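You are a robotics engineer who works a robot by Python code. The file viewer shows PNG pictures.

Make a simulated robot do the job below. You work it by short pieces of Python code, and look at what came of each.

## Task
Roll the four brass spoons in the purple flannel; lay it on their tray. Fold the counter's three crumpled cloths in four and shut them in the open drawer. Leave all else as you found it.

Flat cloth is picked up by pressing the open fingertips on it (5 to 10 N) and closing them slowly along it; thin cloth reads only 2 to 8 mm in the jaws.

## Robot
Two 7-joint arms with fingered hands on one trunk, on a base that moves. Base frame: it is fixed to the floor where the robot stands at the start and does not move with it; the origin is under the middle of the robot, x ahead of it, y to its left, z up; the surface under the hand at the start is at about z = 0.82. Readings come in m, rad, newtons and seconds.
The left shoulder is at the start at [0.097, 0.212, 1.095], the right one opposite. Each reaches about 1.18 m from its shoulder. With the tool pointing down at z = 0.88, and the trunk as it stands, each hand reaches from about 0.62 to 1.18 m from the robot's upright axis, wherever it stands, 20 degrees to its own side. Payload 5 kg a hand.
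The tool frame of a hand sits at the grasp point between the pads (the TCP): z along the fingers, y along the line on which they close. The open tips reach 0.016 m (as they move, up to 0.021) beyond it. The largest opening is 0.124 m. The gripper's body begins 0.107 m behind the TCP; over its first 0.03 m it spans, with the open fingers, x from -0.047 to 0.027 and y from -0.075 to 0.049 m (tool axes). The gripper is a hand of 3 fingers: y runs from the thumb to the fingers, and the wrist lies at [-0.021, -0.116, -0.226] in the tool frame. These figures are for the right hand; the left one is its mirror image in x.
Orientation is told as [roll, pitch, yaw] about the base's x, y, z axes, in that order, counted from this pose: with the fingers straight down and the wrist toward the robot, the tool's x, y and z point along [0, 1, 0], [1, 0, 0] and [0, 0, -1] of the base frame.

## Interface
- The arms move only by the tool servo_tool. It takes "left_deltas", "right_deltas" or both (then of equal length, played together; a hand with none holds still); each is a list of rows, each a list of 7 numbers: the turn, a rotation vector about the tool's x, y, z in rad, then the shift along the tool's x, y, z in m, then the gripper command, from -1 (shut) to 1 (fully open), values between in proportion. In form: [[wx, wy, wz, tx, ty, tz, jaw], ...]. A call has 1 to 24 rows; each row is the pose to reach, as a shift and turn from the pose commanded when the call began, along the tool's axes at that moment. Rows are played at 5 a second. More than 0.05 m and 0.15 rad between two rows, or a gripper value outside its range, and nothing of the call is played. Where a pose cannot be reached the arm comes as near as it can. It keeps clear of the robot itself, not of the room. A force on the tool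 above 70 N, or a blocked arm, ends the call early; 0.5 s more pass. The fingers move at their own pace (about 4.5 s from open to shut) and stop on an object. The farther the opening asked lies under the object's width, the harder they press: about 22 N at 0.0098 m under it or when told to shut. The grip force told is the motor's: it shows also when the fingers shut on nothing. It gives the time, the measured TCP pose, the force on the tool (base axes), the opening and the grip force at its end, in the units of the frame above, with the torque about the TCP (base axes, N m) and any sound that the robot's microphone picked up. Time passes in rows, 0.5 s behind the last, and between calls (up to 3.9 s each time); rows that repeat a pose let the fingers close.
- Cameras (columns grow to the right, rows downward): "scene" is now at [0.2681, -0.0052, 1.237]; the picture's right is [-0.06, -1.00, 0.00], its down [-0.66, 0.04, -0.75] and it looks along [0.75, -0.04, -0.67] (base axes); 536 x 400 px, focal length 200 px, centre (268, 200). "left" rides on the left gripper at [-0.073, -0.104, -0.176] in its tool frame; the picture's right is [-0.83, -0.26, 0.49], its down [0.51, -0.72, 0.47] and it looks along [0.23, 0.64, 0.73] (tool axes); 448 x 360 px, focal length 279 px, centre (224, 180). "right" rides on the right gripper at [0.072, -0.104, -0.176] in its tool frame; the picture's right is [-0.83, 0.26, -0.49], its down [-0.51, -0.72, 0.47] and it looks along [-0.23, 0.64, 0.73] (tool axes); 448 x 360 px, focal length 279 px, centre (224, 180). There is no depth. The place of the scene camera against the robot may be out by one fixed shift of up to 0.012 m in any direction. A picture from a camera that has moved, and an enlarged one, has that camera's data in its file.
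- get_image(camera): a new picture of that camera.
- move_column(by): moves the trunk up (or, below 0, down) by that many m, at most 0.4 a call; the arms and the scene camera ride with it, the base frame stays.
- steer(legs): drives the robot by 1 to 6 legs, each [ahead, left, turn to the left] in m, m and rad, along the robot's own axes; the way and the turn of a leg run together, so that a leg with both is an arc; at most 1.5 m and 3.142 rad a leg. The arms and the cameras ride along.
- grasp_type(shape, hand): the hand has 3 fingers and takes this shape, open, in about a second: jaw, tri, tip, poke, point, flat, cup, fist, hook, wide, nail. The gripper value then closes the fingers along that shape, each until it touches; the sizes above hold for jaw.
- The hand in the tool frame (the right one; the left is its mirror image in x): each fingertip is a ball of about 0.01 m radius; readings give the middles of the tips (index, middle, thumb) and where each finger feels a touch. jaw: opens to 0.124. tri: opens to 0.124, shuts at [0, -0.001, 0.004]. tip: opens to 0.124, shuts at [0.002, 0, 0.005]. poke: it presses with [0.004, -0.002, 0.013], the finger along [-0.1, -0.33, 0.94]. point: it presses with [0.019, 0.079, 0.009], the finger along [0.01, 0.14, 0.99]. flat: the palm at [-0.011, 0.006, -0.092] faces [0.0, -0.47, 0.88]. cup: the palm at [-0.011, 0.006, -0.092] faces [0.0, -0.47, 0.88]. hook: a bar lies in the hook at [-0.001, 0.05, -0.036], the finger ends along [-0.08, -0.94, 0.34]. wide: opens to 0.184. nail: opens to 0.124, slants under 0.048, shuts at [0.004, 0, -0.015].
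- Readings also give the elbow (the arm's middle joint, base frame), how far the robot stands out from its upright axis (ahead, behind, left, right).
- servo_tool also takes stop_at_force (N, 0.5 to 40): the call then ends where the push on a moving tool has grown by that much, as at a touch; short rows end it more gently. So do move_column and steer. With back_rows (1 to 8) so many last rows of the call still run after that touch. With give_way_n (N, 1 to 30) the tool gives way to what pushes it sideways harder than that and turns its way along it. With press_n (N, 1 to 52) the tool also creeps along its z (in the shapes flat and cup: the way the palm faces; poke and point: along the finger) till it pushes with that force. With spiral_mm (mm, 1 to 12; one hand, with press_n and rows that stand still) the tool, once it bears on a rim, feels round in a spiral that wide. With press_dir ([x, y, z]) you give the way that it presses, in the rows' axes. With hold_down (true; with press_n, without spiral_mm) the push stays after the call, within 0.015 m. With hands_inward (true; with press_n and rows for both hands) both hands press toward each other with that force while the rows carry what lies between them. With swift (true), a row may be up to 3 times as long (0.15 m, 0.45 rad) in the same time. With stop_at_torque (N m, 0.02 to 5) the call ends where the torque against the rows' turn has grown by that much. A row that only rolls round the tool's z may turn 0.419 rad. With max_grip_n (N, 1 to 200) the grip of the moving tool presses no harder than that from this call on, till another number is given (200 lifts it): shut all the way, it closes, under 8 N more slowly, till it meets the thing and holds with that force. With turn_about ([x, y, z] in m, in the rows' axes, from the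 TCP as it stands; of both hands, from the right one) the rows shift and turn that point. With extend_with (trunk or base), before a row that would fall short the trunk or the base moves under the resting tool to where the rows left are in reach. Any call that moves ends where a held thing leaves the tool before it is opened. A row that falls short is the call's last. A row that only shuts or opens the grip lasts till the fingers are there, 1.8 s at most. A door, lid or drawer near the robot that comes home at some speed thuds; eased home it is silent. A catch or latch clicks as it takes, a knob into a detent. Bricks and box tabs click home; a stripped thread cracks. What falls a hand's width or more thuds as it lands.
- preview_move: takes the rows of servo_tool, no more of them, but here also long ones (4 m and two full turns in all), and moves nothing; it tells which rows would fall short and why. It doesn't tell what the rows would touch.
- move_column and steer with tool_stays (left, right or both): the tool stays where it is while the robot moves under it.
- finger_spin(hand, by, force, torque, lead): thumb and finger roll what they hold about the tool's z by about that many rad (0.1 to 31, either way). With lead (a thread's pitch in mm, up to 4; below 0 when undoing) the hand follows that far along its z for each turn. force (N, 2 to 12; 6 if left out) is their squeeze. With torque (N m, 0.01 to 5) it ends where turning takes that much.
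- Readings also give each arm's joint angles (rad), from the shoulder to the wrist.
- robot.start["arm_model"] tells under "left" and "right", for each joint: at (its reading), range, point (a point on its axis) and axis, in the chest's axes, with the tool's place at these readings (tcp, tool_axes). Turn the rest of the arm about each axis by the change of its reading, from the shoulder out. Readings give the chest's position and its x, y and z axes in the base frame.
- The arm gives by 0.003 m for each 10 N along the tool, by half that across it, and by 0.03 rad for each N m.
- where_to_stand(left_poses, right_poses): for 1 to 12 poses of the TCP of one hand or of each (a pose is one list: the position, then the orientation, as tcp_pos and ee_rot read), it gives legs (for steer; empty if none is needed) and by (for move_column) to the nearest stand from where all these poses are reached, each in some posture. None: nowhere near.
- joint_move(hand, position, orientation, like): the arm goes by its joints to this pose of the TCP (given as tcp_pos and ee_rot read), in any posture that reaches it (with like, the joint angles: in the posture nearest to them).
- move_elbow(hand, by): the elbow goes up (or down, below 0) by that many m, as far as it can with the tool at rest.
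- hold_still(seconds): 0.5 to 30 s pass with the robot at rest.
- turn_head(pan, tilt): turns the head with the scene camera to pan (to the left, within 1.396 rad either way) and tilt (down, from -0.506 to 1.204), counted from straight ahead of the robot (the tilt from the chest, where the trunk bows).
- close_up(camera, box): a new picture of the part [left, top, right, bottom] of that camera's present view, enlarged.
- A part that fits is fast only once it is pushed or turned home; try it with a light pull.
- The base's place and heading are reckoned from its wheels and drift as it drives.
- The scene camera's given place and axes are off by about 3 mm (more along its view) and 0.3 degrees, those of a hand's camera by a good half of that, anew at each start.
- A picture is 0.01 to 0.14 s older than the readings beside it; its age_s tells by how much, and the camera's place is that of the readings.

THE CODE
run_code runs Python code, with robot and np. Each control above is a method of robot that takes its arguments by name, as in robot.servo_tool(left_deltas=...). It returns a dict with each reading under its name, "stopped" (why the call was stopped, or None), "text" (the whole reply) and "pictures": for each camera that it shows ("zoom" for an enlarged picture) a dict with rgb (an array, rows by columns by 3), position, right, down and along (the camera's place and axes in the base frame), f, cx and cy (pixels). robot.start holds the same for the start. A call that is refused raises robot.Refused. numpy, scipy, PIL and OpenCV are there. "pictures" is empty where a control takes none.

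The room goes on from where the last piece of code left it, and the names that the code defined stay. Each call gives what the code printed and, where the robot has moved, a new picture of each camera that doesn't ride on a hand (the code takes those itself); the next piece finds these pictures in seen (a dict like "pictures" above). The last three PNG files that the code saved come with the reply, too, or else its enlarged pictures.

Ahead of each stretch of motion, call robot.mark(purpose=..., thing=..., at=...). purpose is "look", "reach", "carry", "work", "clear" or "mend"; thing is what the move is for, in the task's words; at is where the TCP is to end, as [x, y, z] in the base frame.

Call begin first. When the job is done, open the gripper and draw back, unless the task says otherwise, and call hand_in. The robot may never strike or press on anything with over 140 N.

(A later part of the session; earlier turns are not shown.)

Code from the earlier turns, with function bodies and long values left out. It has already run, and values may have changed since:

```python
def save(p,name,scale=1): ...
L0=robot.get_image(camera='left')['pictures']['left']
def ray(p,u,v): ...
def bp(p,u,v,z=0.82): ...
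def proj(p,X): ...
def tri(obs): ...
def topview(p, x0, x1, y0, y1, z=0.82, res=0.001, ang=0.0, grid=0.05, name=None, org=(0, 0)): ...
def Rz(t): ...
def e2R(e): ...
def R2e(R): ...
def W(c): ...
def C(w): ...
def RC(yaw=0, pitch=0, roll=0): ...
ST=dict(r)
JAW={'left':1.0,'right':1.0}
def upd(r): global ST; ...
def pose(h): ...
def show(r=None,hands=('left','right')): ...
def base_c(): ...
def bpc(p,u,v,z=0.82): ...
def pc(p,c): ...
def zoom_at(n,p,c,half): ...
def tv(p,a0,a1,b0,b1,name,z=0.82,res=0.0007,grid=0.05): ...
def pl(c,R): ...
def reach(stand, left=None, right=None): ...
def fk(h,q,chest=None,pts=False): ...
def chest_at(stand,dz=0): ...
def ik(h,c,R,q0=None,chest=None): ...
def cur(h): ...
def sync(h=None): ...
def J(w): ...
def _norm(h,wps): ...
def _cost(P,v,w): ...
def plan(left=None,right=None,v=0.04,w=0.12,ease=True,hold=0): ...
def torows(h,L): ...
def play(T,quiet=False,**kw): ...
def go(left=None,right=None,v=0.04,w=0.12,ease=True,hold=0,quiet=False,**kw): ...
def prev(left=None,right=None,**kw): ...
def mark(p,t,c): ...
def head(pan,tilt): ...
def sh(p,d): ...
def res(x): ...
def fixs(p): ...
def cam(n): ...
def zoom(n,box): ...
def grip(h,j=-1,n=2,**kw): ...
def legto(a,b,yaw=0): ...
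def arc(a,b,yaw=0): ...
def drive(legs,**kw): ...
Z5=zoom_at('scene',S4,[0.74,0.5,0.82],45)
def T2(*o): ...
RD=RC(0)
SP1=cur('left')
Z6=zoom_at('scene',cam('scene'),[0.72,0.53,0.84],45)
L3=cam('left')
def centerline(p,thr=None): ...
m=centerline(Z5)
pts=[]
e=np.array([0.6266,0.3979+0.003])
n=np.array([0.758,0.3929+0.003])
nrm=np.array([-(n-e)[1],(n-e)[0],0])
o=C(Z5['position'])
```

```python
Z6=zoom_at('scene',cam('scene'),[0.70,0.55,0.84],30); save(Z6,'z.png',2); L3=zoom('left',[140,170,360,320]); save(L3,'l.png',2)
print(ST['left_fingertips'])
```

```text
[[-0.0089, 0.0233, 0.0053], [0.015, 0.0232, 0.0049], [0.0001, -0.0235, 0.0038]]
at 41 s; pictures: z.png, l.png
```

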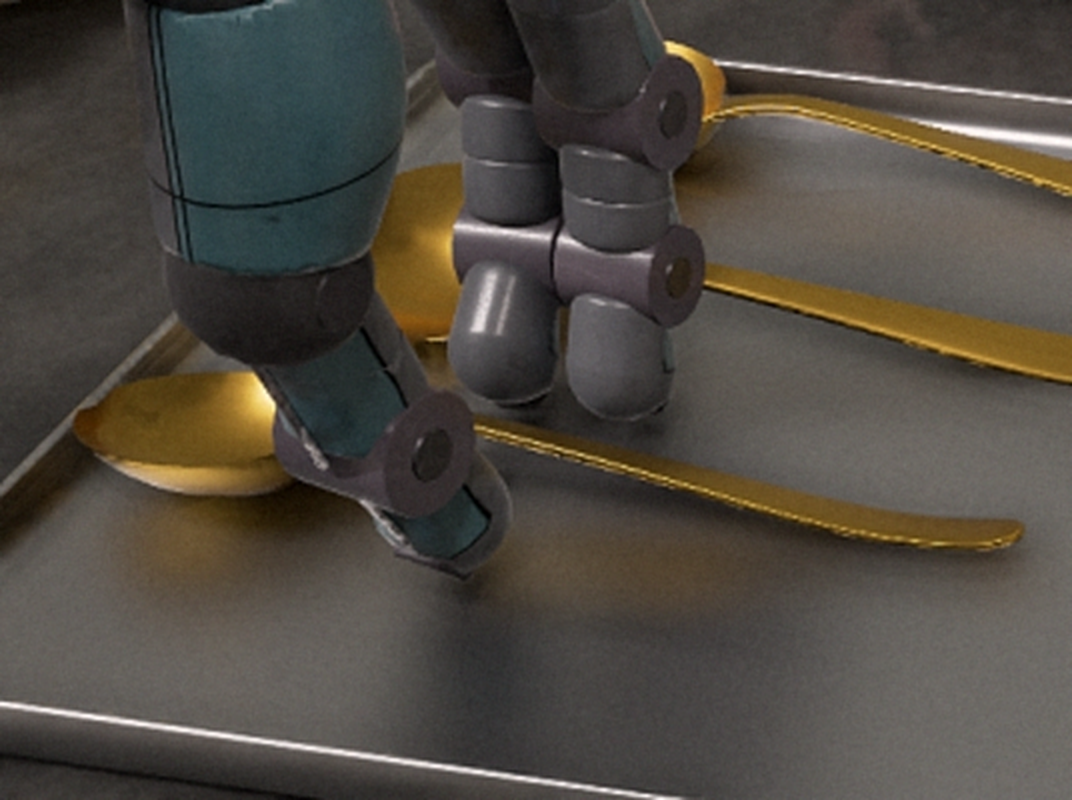

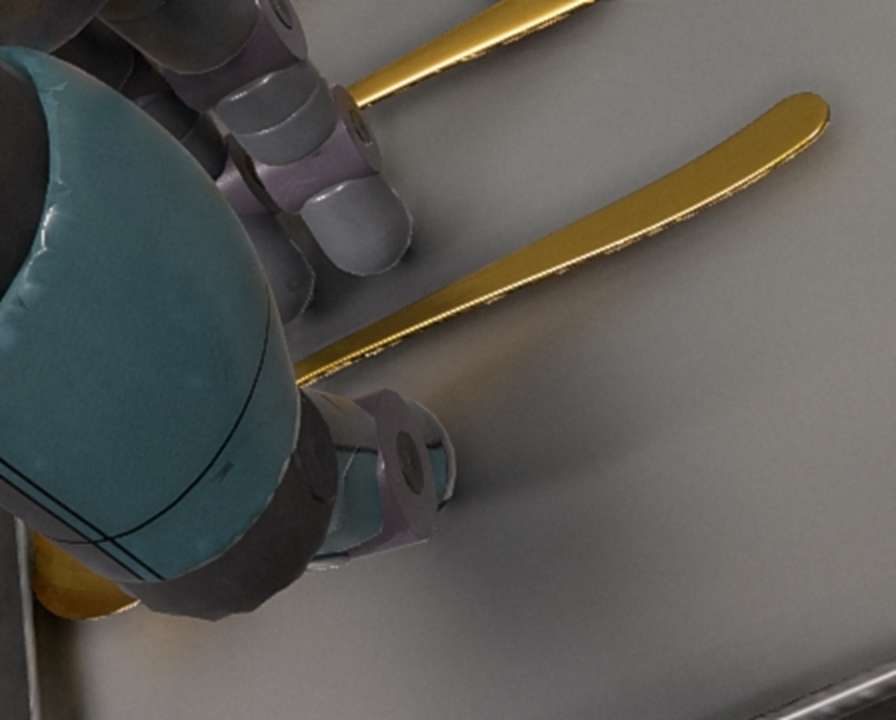

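```python
pL,RL=pose('left'); tips=[pL+RL@np.array(t) for t in ST['left_fingertips']]
for t in tips: print(C(t),proj(Z6,t)*2,proj(L3,t)*2)
print(Z6['f']*2*0.01/np.linalg.norm(tips[0]-Z6['position']),L3['f']*2*0.01/np.linalg.norm(tips[0]-L3['position']))
d1=proj(Z6,tips[0])*2-[618,368]; d2=proj(L3,tips[0])*2-[362,228]
for k in (0,1):
    nrm=np.cross(ray(Z6,*(np.array([490,429])+k*d1)/2),ray(Z6,*(np.array([700,480])+k*d1)/2))
    for uv in [(310,371),(400,324),(500,275),(600,230)]:
        d=ray(L3,*(np.array(uv)+k*d2)/2); t=(Z6['position']-L3['position'])@nrm/(d@nrm); print(k,C(L3['position']+t*d))
```

```text
[0.7147 0.5373 0.8337] [642.6337 389.0096] [357.1514 226.4639]
[0.7146 0.5612 0.8342] [526.3917 372.5472] [260.1475 281.5925]
[0.6679 0.5463 0.835 ] [471.4452 527.5309] [382.1153 457.9236]
48.57368003351367 49.05937605218177
0 [0.6843 0.5507 0.845 ]
0 [0.6866 0.5331 0.8404]
0 [0.6878 0.5134 0.8364]
0 [0.6874 0.494  0.8341]
1 [0.6903 0.5557 0.8362]
1 [0.6926 0.5371 0.8312]
1 [0.6939 0.5163 0.8271]
1 [0.6934 0.4958 0.8246]
at 41 s; pictures: none, as the robot has not moved
```

```python
mark('reach','brass spoon 1',[0.691,0.542,0.8415])
go(left=[([0.691,0.542,0.8415],RD)],v=0.01,quiet=True)
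r=grip('left',-1,2,max_grip_n=14)
print(ST['left_fingertips'])
Z6=zoom_at('scene',cam('scene'),[0.70,0.55,0.84],30); save(Z6,'z.png',2); L3=zoom('left',[140,170,360,320]); save(L3,'l.png',2)
```

```text
t 44.1 stopped None
  left c [0.6904 0.5419 0.8454] rpy [ 0.1  0.  -0. ] F [-1.4 -1.1  6.9] w 0.0 g 5.4 elb [0.22 0.77 0.9 ] q [ 1.16  1.07 -0.33  2.02  0.92 -1.43  0.56]
  > left_touch: [-, [0.016, 0.0006, 0.0094], [-0.0008, -0.0032, 0.0067]]
  > left joints allow a turn about the tool's z of: [3.491, -2.269]
[[-0.0077, 0.004, 0.0052], [0.0156, 0.0076, 0.0038], [-0.0005, -0.0111, 0.0028]]
at 44 s; pictures: scene, z.png, l.png
```

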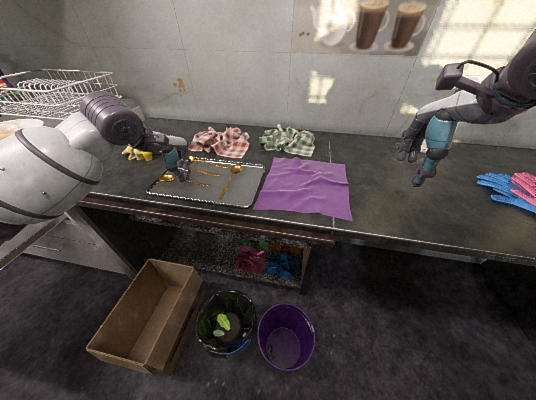

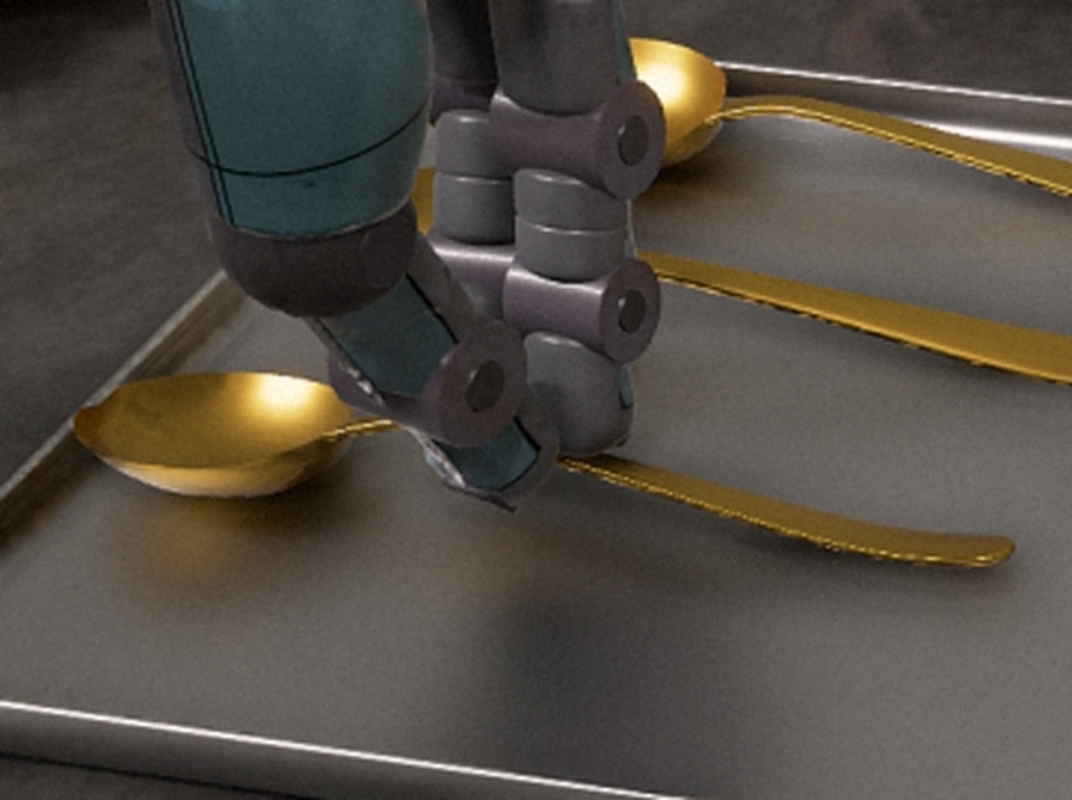

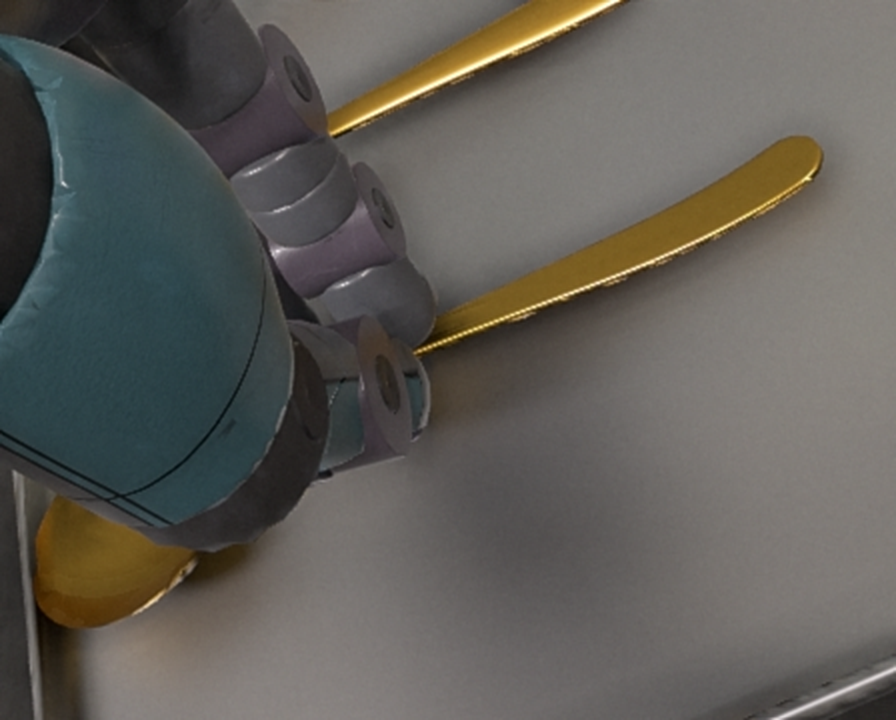

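```python
mark('mend','brass spoon 1',[0.691,0.555,0.86])
go(left=[([0.691,0.543,0.848],RD,J(0.02)),([0.691,0.556,0.872],RD,J(0.02))],v=0.01,quiet=True)
r=upd(robot.grasp_type(shape='nail',hand='left')); JAW['left']=1.0; sync('left'); print(ST['left_fingertips'],ST['left_width'])
for i in range(2): r=grip('left',J(0.02),2)
print(ST['left_fingertips'])
Z6=zoom_at('scene',cam('scene'),[0.70,0.55,0.86],35); save(Z6,'z.png',2); L3=zoom('left',[140,150,360,320]); save(L3,'l.png',2)
```

```text
[[0.0007, 0.0705, 0.0033], [0.0128, -0.005, -0.052], [0.0008, -0.0706, 0.0021]] 0.1107
t 49.5 stopped None
  left c [0.6907 0.5551 0.8721] rpy [-0.4  0.   0. ] F [ 0.3 -0.1  0. ] w 0.0201 g 0.1 elb [0.22 0.77 0.92] q [ 1.19  1.09 -0.3   2.01  0.97 -1.46  0.53]
  > left joints allow a turn about the tool's z of: [3.491, -2.269]
t 50.0 stopped None
  left c [0.6907 0.5551 0.8722] rpy [-0.4  0.   0. ] F [ 0.3 -0.1 -0.1] w 0.0201 g 0.1 elb [0.22 0.77 0.92] q [ 1.19  1.09 -0.3   2.01  0.97 -1.46  0.53]
  > left joints allow a turn about the tool's z of: [3.491, -2.269]
[[-0.0049, 0.0206, -0.0142], [0.0131, -0.004, -0.0565], [-0.0028, -0.0213, -0.0169]]
at 50 s; pictures: scene, z.png, l.png
```

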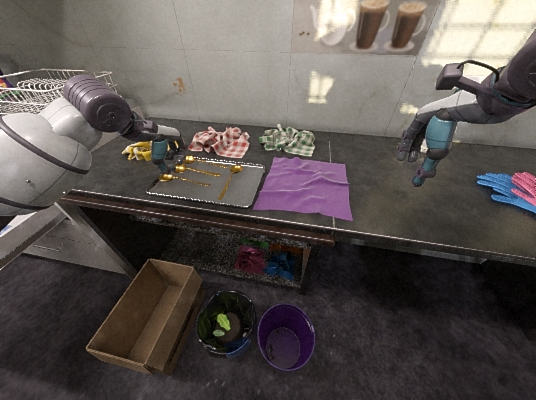

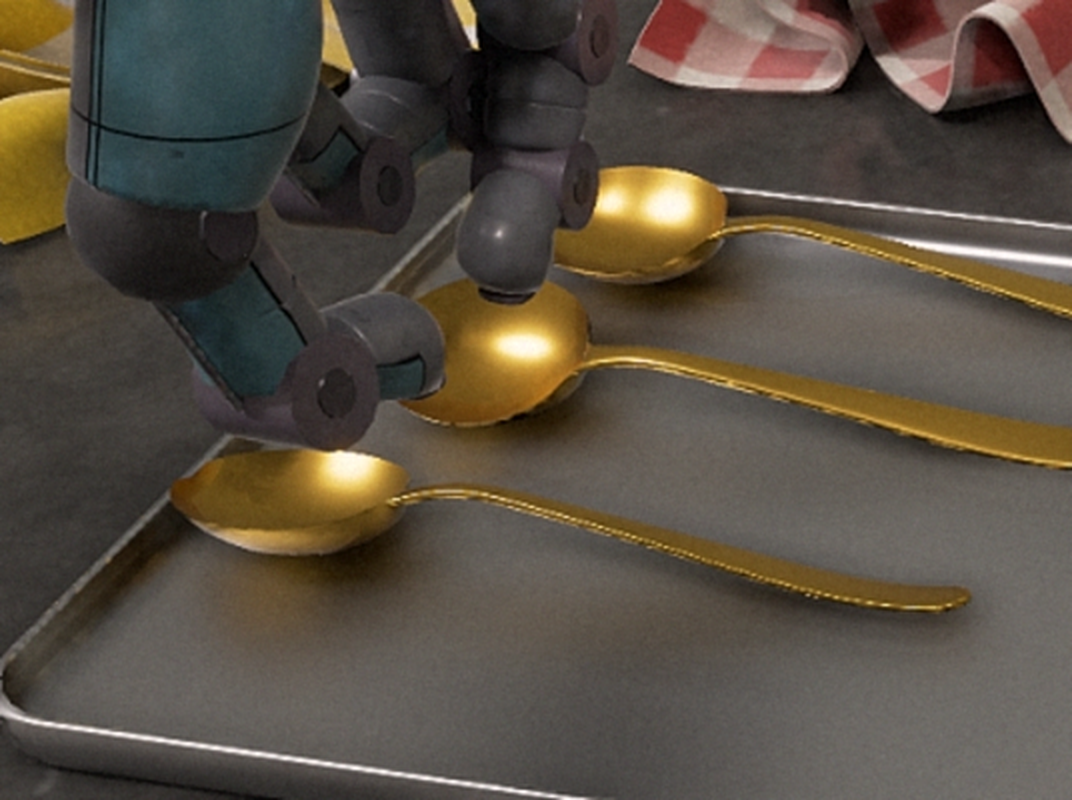

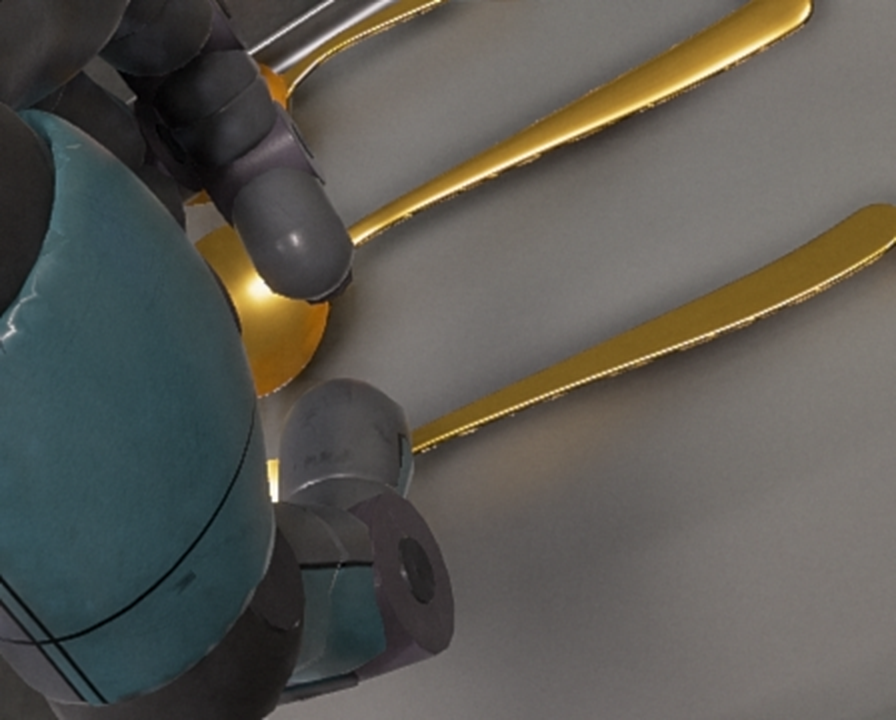

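```python
mark('reach','brass spoon 1',[0.690,0.553,0.826])
go(left=[([0.690,0.553,0.838],RD)],v=0.02,quiet=True)
r=go(left=[([0.690,0.553,0.826],RD)],v=0.004,ease=False,stop_at_force=2)
Z6=zoom_at('scene',cam('scene'),[0.70,0.55,0.84],30); save(Z6,'z0.png',2)
if not r['stopped']:
    r=grip('left',-1,2,max_grip_n=8)
    print(ST['left_fingertips'])
Z6=zoom_at('scene',cam('scene'),[0.70,0.55,0.84],30); save(Z6,'z.png',2); L3=zoom('left',[140,150,360,320]); save(L3,'l.png',2)
```

```text
t 52.1 stopped None
  left c [0.69   0.5537 0.826 ] rpy [ 0.2  0.1 -0. ] F [ 0.3 -0.1  0. ] w 0.0201 g 0.0 elb [0.21 0.77 0.9 ] q [ 1.11  1.08 -0.31  2.01  0.92 -1.39  0.54]
  > left joints allow a turn about the tool's z of: [3.491, -2.269]
t 54.0 stopped None
  left c [0.6896 0.5534 0.8273] rpy [ 0.1  0.1 -0. ] F [ 0.4 -0.3  2.3] w 0.0 g 4.8 elb [0.21 0.77 0.9 ] q [ 1.11  1.08 -0.31  2.01  0.92 -1.39  0.54]
  > left_touch: [[-0.0054, 0.0, -0.009], -, [-0.0031, -0.0054, -0.0098]]
  > left joints allow a turn about the tool's z of: [3.491, -2.269]
[[-0.0061, 0.007, -0.0156], [0.0127, -0.0044, -0.0642], [-0.003, -0.0113, -0.0173]]
at 54 s; pictures: scene, z0.png, z.png, l.png
```

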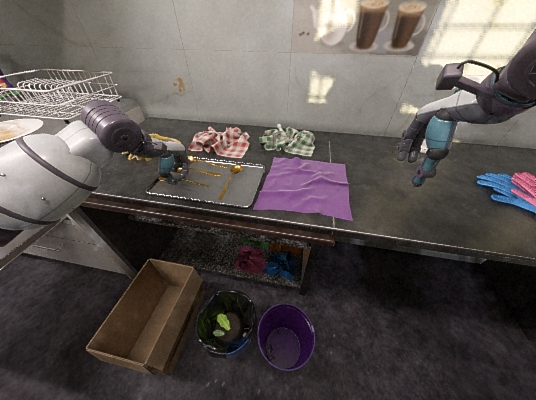

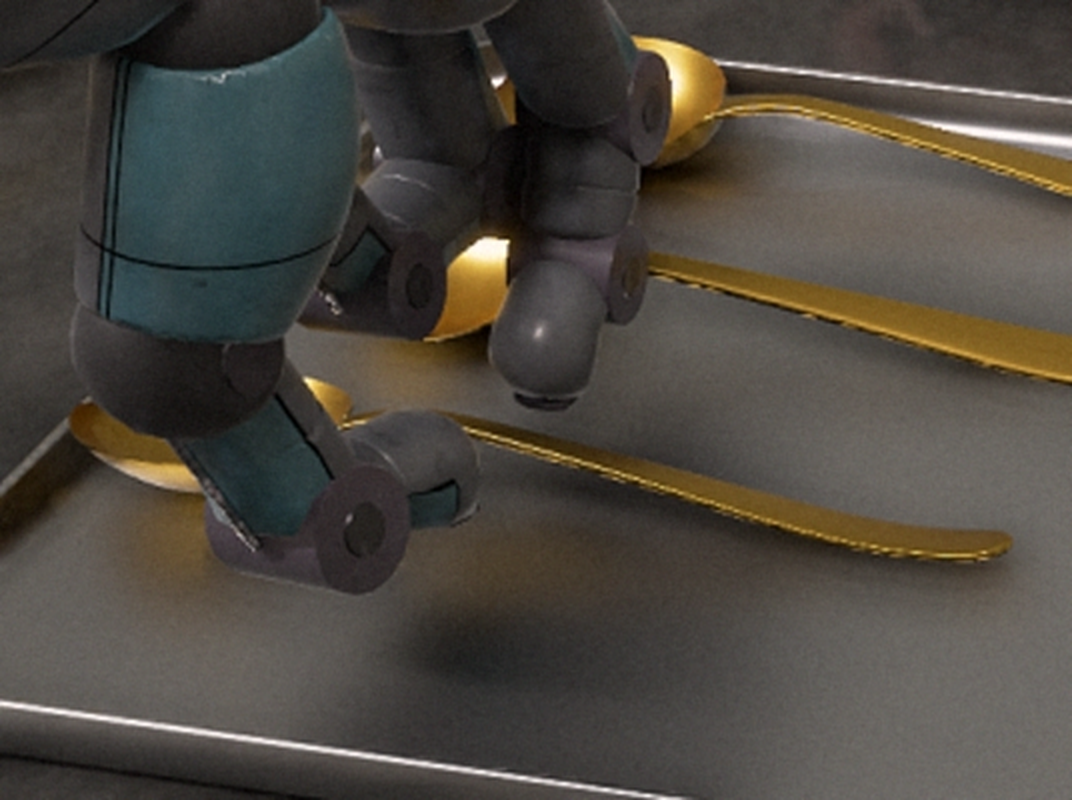

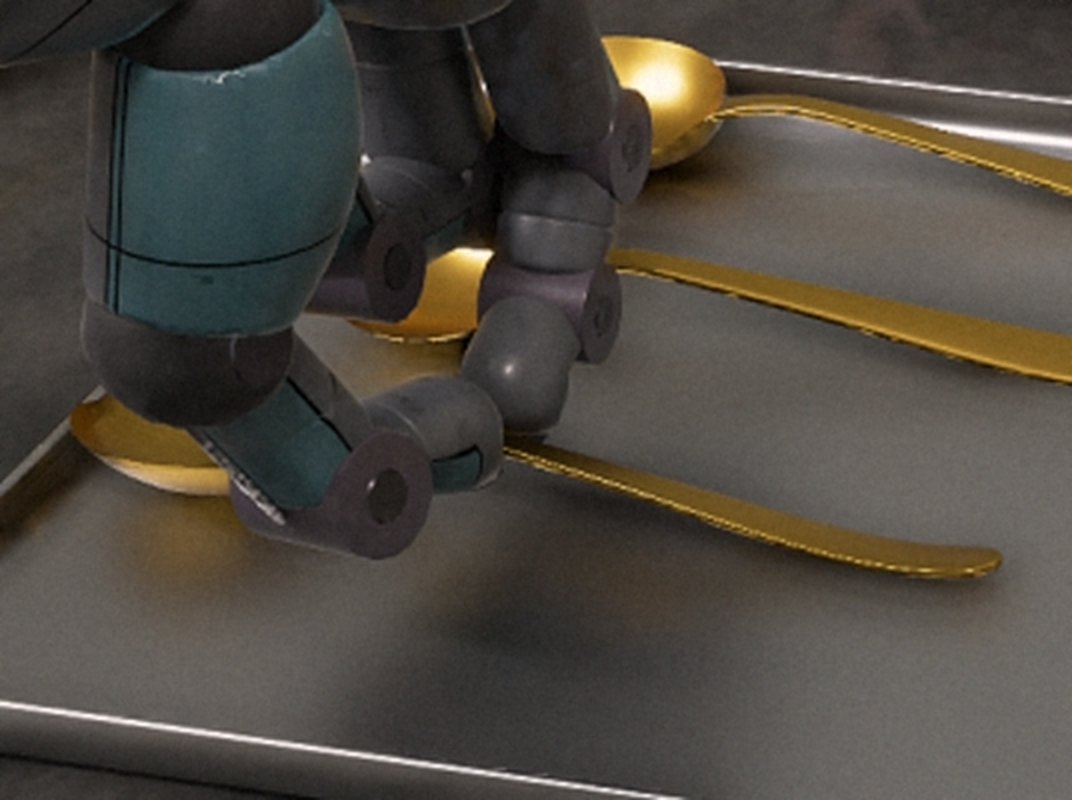

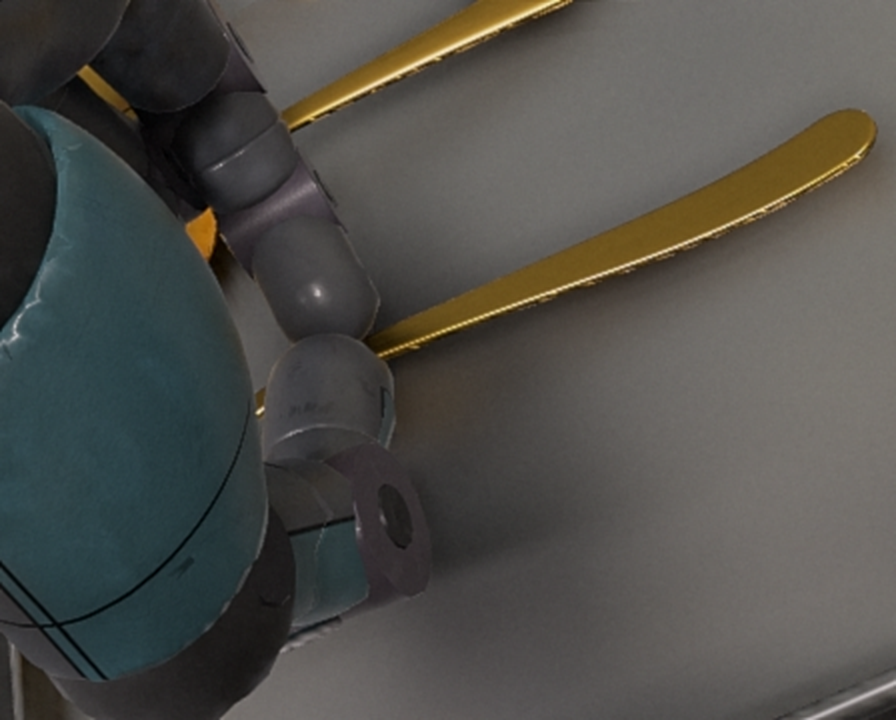

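```python
mark('carry','brass spoon 1',[0.715,0.157,0.83])
r=go(left=[([0.6896,0.5534,0.840],RD)],v=0.005)
Z6=zoom_at('scene',cam('scene'),[0.70,0.55,0.84],30); save(Z6,'z.png',2); L3=zoom('left',[140,150,360,320]); save(L3,'l.png',2)
```

```text
t 55.2 stopped None
  left c [0.6898 0.5534 0.8384] rpy [ 0.2 -0.3 -0. ] F [ 0.2 -0.3 -0.3] w 0.0 g 5.0 elb [0.21 0.77 0.91] q [ 1.13  1.09 -0.31  2.02  0.92 -1.4   0.54]
  > left_touch: [[-0.0035, 0.0007, -0.0085], -, [-0.0061, -0.0058, -0.0086]]
  > left joints allow a turn about the tool's z of: [3.491, -2.269]
at 55 s; pictures: scene, z.png, l.png
```

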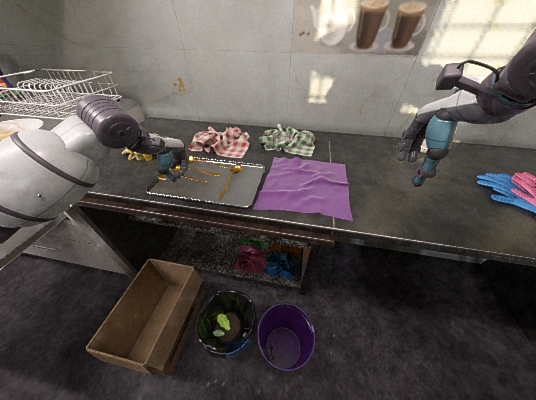

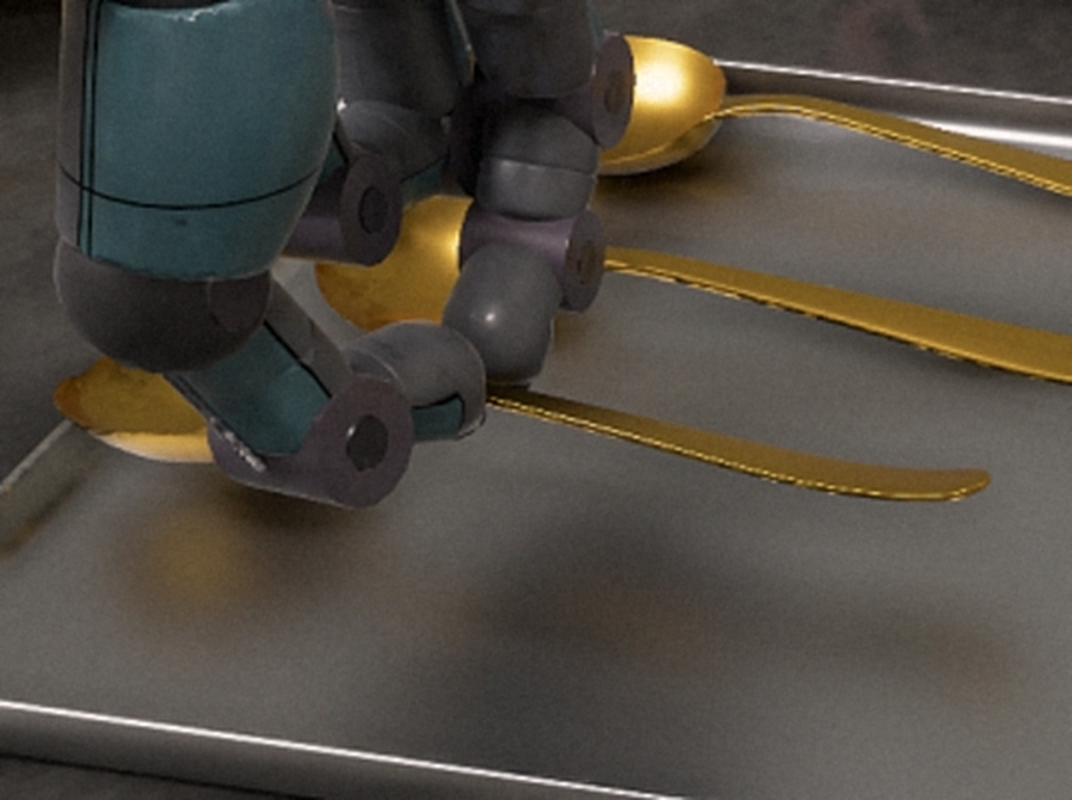

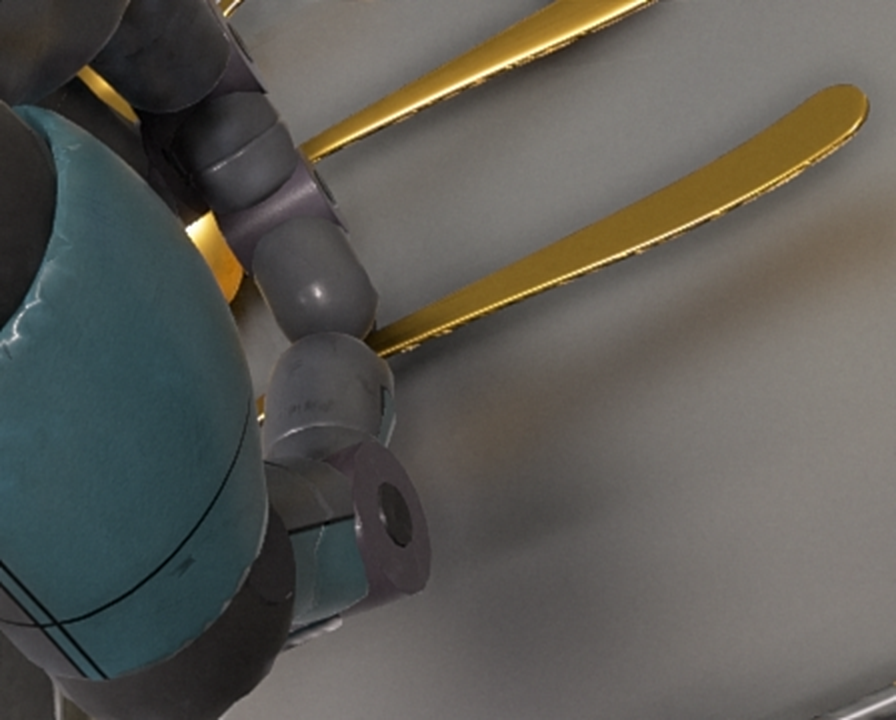

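```python
SA,SB=0.728,0.160
mark('carry','brass spoon 1',[SA,SB,0.828])
r=go(left=[([0.692,0.53,0.868],RD),([0.71,0.36,0.875],RD),([SA,SB+0.02,0.865],RD),([SA,SB,0.842],RD)],v=0.028)
Z6=zoom_at('scene',cam('scene'),[0.73,0.16,0.84],45); save(Z6,'z0.png',2)
if not r['stopped']:
    r=go(left=[([SA,SB,0.824],RD)],v=0.003,ease=False,stop_at_force=1.0)
Z6=zoom_at('scene',cam('scene'),[0.73,0.16,0.84],45); save(Z6,'z.png',2); L3=cam('left'); save(L3,'l.png',2)
```

```text
t 59.1 stopped None
  left c [0.73   0.1595 0.8447] rpy [-0.4  0.   0. ] F [ 0.2 -0.  -0.4] w 0.0 g 5.0 elb [0.44 0.52 0.84] q [ 1.54  0.4  -0.82  1.96  0.49 -1.82  0.92]
  > left_touch: [[-0.0036, 0.0002, -0.0077], -, [-0.0053, -0.0051, -0.0091]]
  > left joints allow a turn about the tool's z of: [4.014, -1.745]
t 61.4 stopped stopped in row 7 (left hand): the force on the tool changed by as much as was asked; the commanded pose now lies on the row's line, as far along as the tool got
  left c [0.7281 0.1603 0.8241] rpy [ 0.2  0.  -0. ] F [ 0.1 -0.3  1. ] w 0.0 g 8.1 elb [0.43 0.52 0.83] q [ 1.52  0.42 -0.84  1.96  0.47 -1.79  0.93]
  > left_touch: [[-0.0082, 0.0007, -0.0071], -, [-0.0065, -0.0052, -0.0088]]
  > left joints allow a turn about the tool's z of: [4.014, -0.349]
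  > stopped in row 7 (left hand): the force on the tool changed by as much as was asked; the commanded pose now lies on the row's line, as far along as the tool got
at 61 s; pictures: scene, z0.png, z.png, l.png
```

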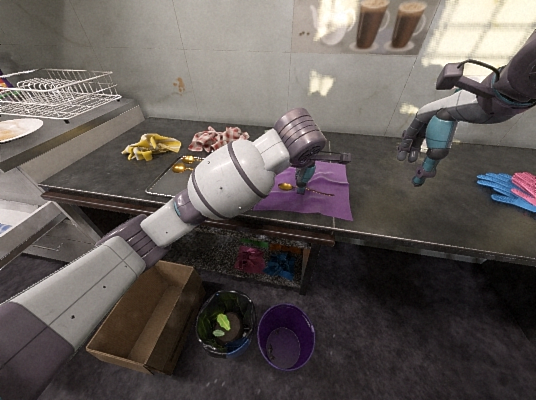

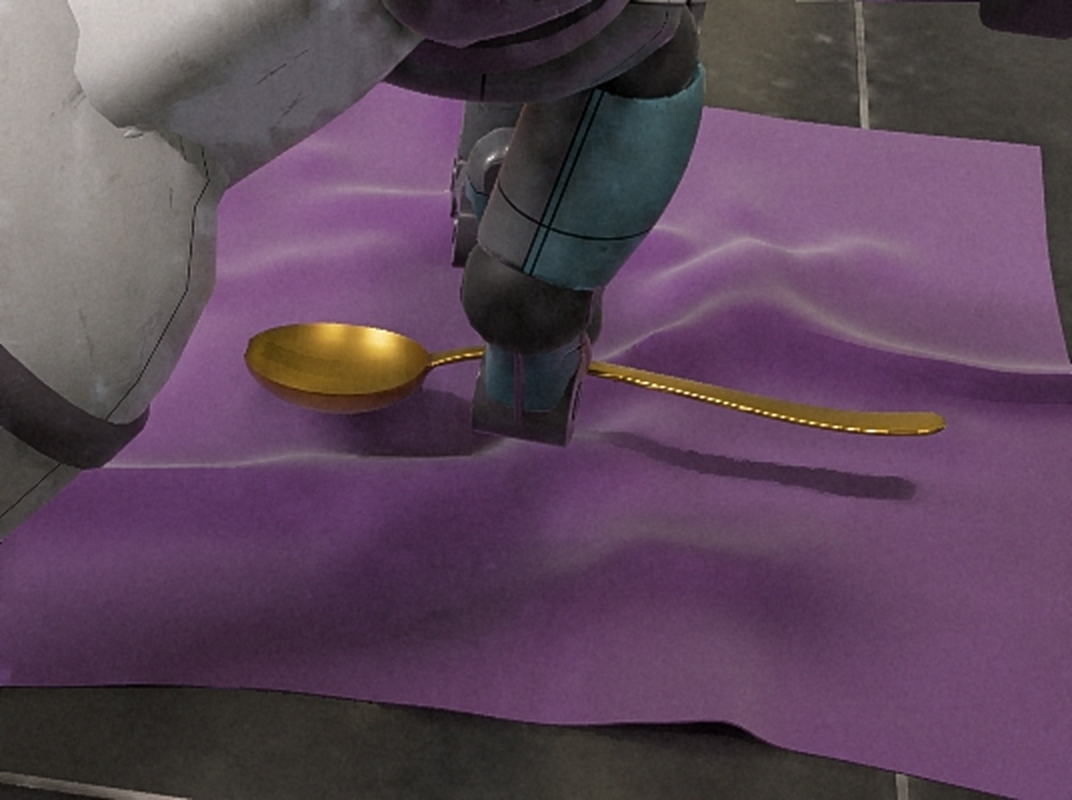

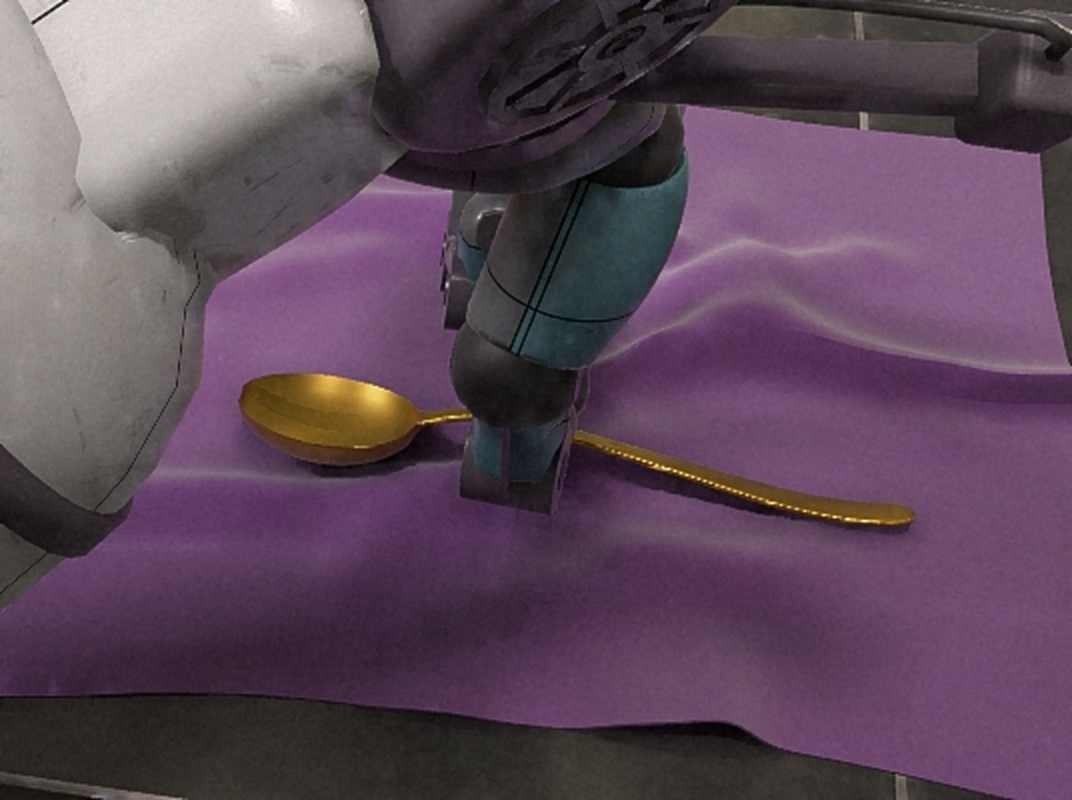

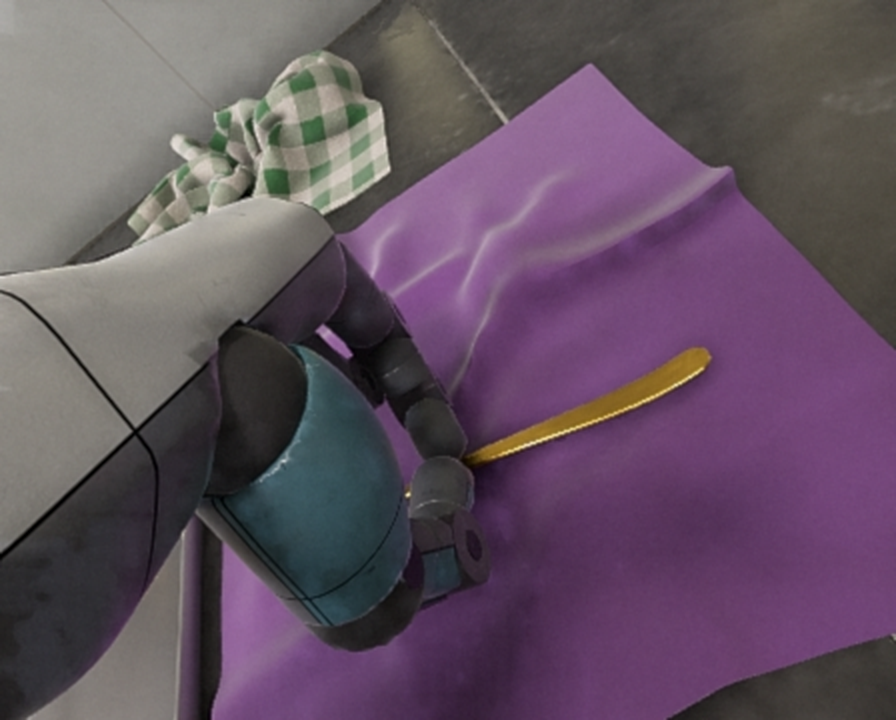

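```python
mark('clear','brass spoon 1',[SA,SB,0.86])
grip('left',J(0.02),1,quiet=True)
mark('reach','brass spoon 2',[0.746,0.540,0.826])
r=go(left=[([SA,SB+0.003,0.862],RD),([0.738,0.35,0.878],RD),([0.746,0.525,0.868],RD),([0.746,0.540,0.85],RD)],v=0.035)
S=cam('scene'); Z6=zoom_at('scene',S,[0.73,0.16,0.83],45); save(Z6,'z.png',2); L3=cam('left'); save(L3,'l.png',2)
tv(L3,0.70,0.86,0.40,0.60,'t.png',z=0.835,res=0.00025,grid=0.01)
```

```text
t 66.2 stopped None
  left c [0.7444 0.5408 0.8504] rpy [ 0.1  0.2 -0. ] F [ 0.2 -0.3  0.1] w 0.0206 g 0.1 elb [0.27 0.74 0.9 ] q [ 1.29  0.97 -0.4   1.89  0.89 -1.46  0.49]
  > left joints allow a turn about the tool's z of: [3.491, -2.443]
at 66 s; pictures: scene, z.png, l.png, t.png
```

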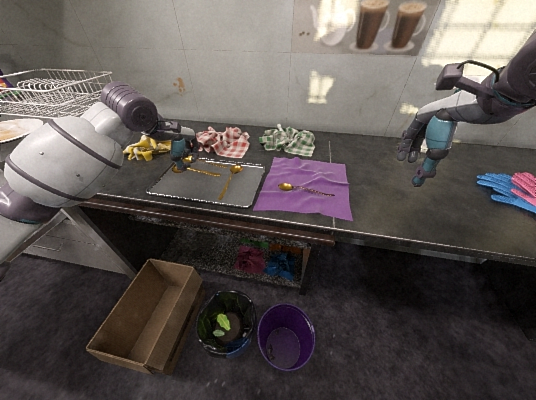

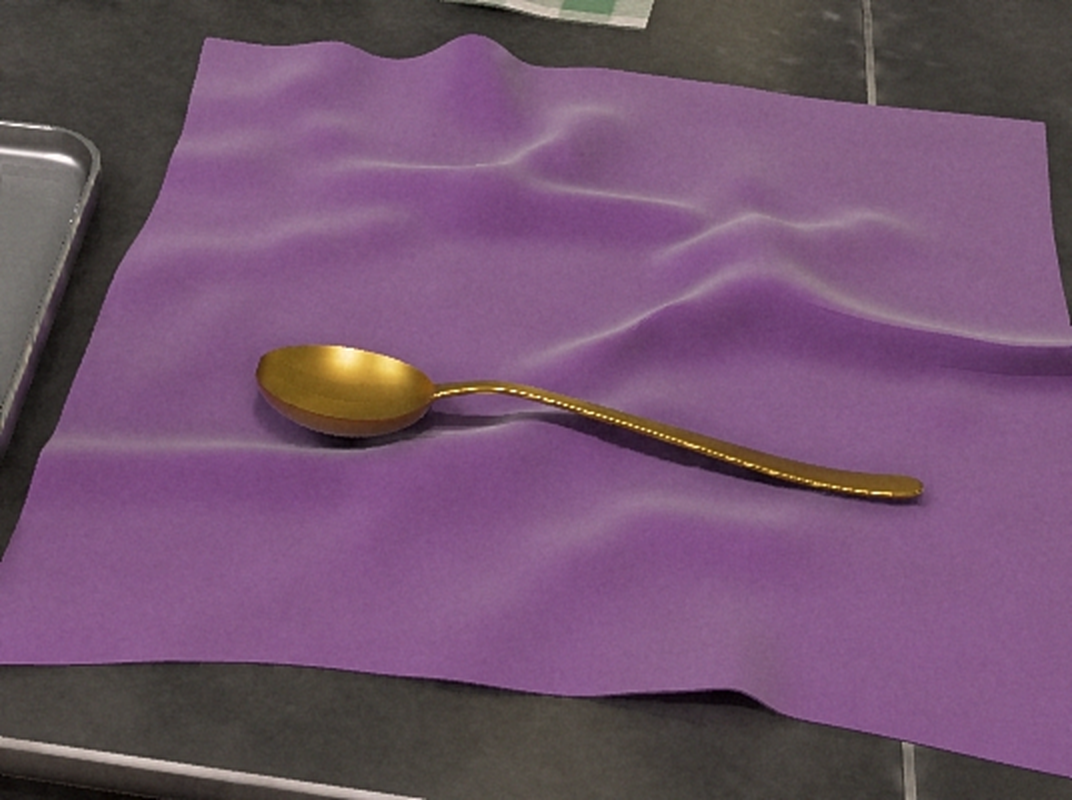

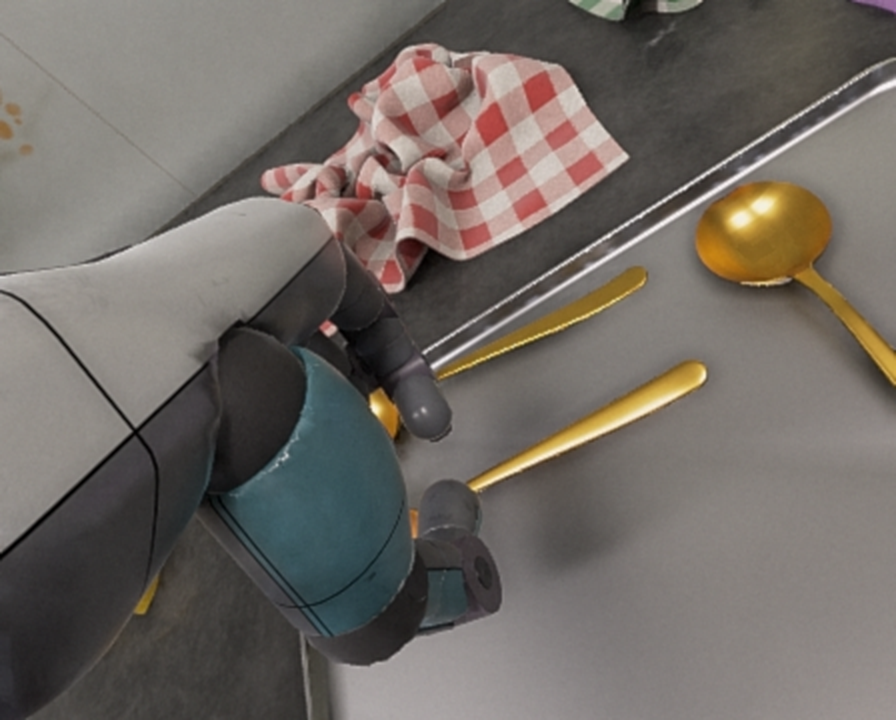

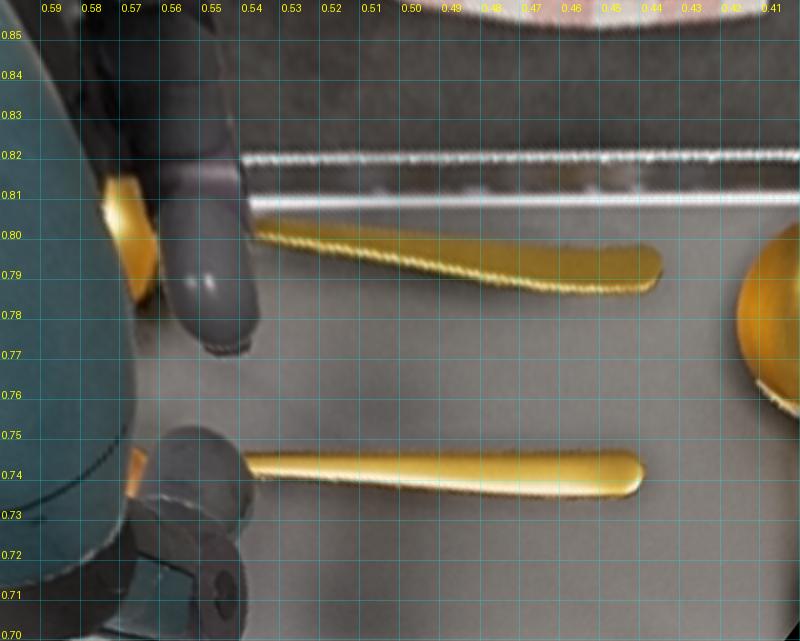

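```python
print('S1 bowl',bpc(Z6,346/2,385/2,0.833),'end',bpc(Z6,922/2,488/2,0.826))
def spoon_pick(c,R):
    r=go(left=[(c,R)],v=0.008,hold=0,quiet=True)
    r=grip('left',-1,2,max_grip_n=8)
    c1=cur('left')[0]
    return c1
c1=spoon_pick(np.array([0.7455,0.541,0.826]),RD)
mark('carry','brass spoon 2',[SA,SB,0.832])
r=go(left=[([0.7455,0.541,0.842],RD)],v=0.006)
Z6=zoom_at('scene',cam('scene'),[0.75,0.54,0.84],35); save(Z6,'z.png',2); L3=zoom('left',[140,150,360,320]); save(L3,'l.png',2)
```

```text
S1 bowl [0.7223 0.2113 0.833 ] end [0.7185 0.0584 0.826 ]
t 69.6 stopped None
  left c [0.7451 0.5405 0.8271] rpy [0.1 0.1 0.1] F [ 0.3 -0.3  1.9] w 0.0 g 4.9 elb [0.26 0.74 0.89] q [ 1.26  0.97 -0.41  1.88  0.86 -1.42  0.49]
  > left_touch: [[-0.0065, 0.0, -0.0102], -, [-0.0031, -0.0051, -0.0079]]
  > left joints allow a turn about the tool's z of: [3.491, -2.443]
t 70.9 stopped None
  left c [0.7459 0.5412 0.841 ] rpy [-0.3 -0.4  0. ] F [ 0.1 -0.1 -0.5] w 0.0 g 3.7 elb [0.26 0.74 0.89] q [ 1.27  0.97 -0.4   1.89  0.88 -1.43  0.49]
  > left_touch: [[-0.0041, -0.0001, -0.0064], -, [-0.0054, -0.0055, -0.0062]]
  > left joints allow a turn about the tool's z of: [3.491, -2.443]
at 71 s; pictures: scene, z.png, l.png
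```

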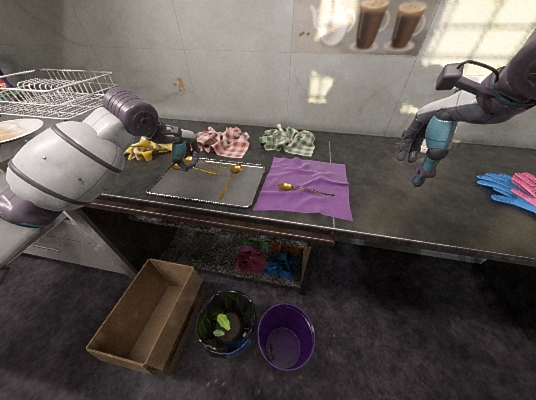

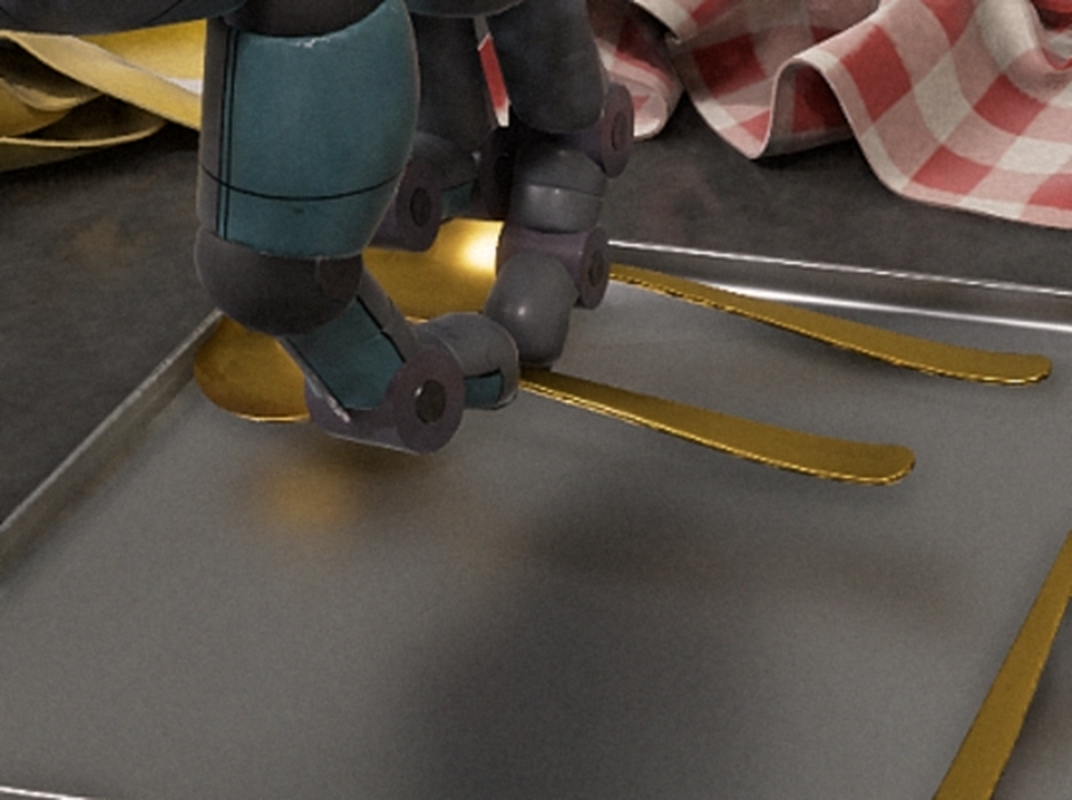

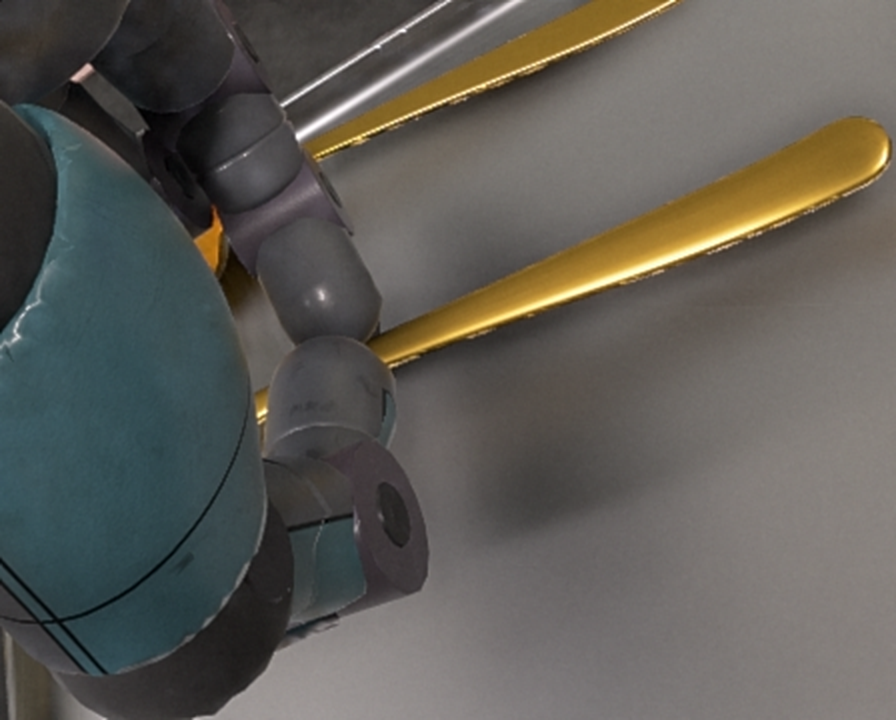

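```python
r=go(left=[([0.745,0.52,0.866],RD),([0.737,0.36,0.875],RD),([SA,SB+0.02,0.866],RD),([SA,SB+0.001,0.848],RD)],v=0.028,hold=1)
S=cam('scene'); Z7=zoom_at('scene',S,[0.73,0.16,0.83],45); save(Z7,'z.png',2); L3=cam('left'); save(L3,'l.png',2)
```

```text
t 74.5 stopped None
  left c [0.7288 0.1603 0.8468] rpy [0.1 0.2 0.1] F [ 0.  -0.3 -0.5] w 0.0 g 5.2 elb [0.44 0.52 0.84] q [ 1.54  0.4  -0.82  1.96  0.49 -1.83  0.92]
  > left_touch: [[-0.0035, -0.0005, -0.007], -, [-0.0033, -0.0045, -0.0073]]
  > left joints allow a turn about the tool's z of: [4.014, -1.745]
at 75 s; pictures: scene, z.png, l.png
```

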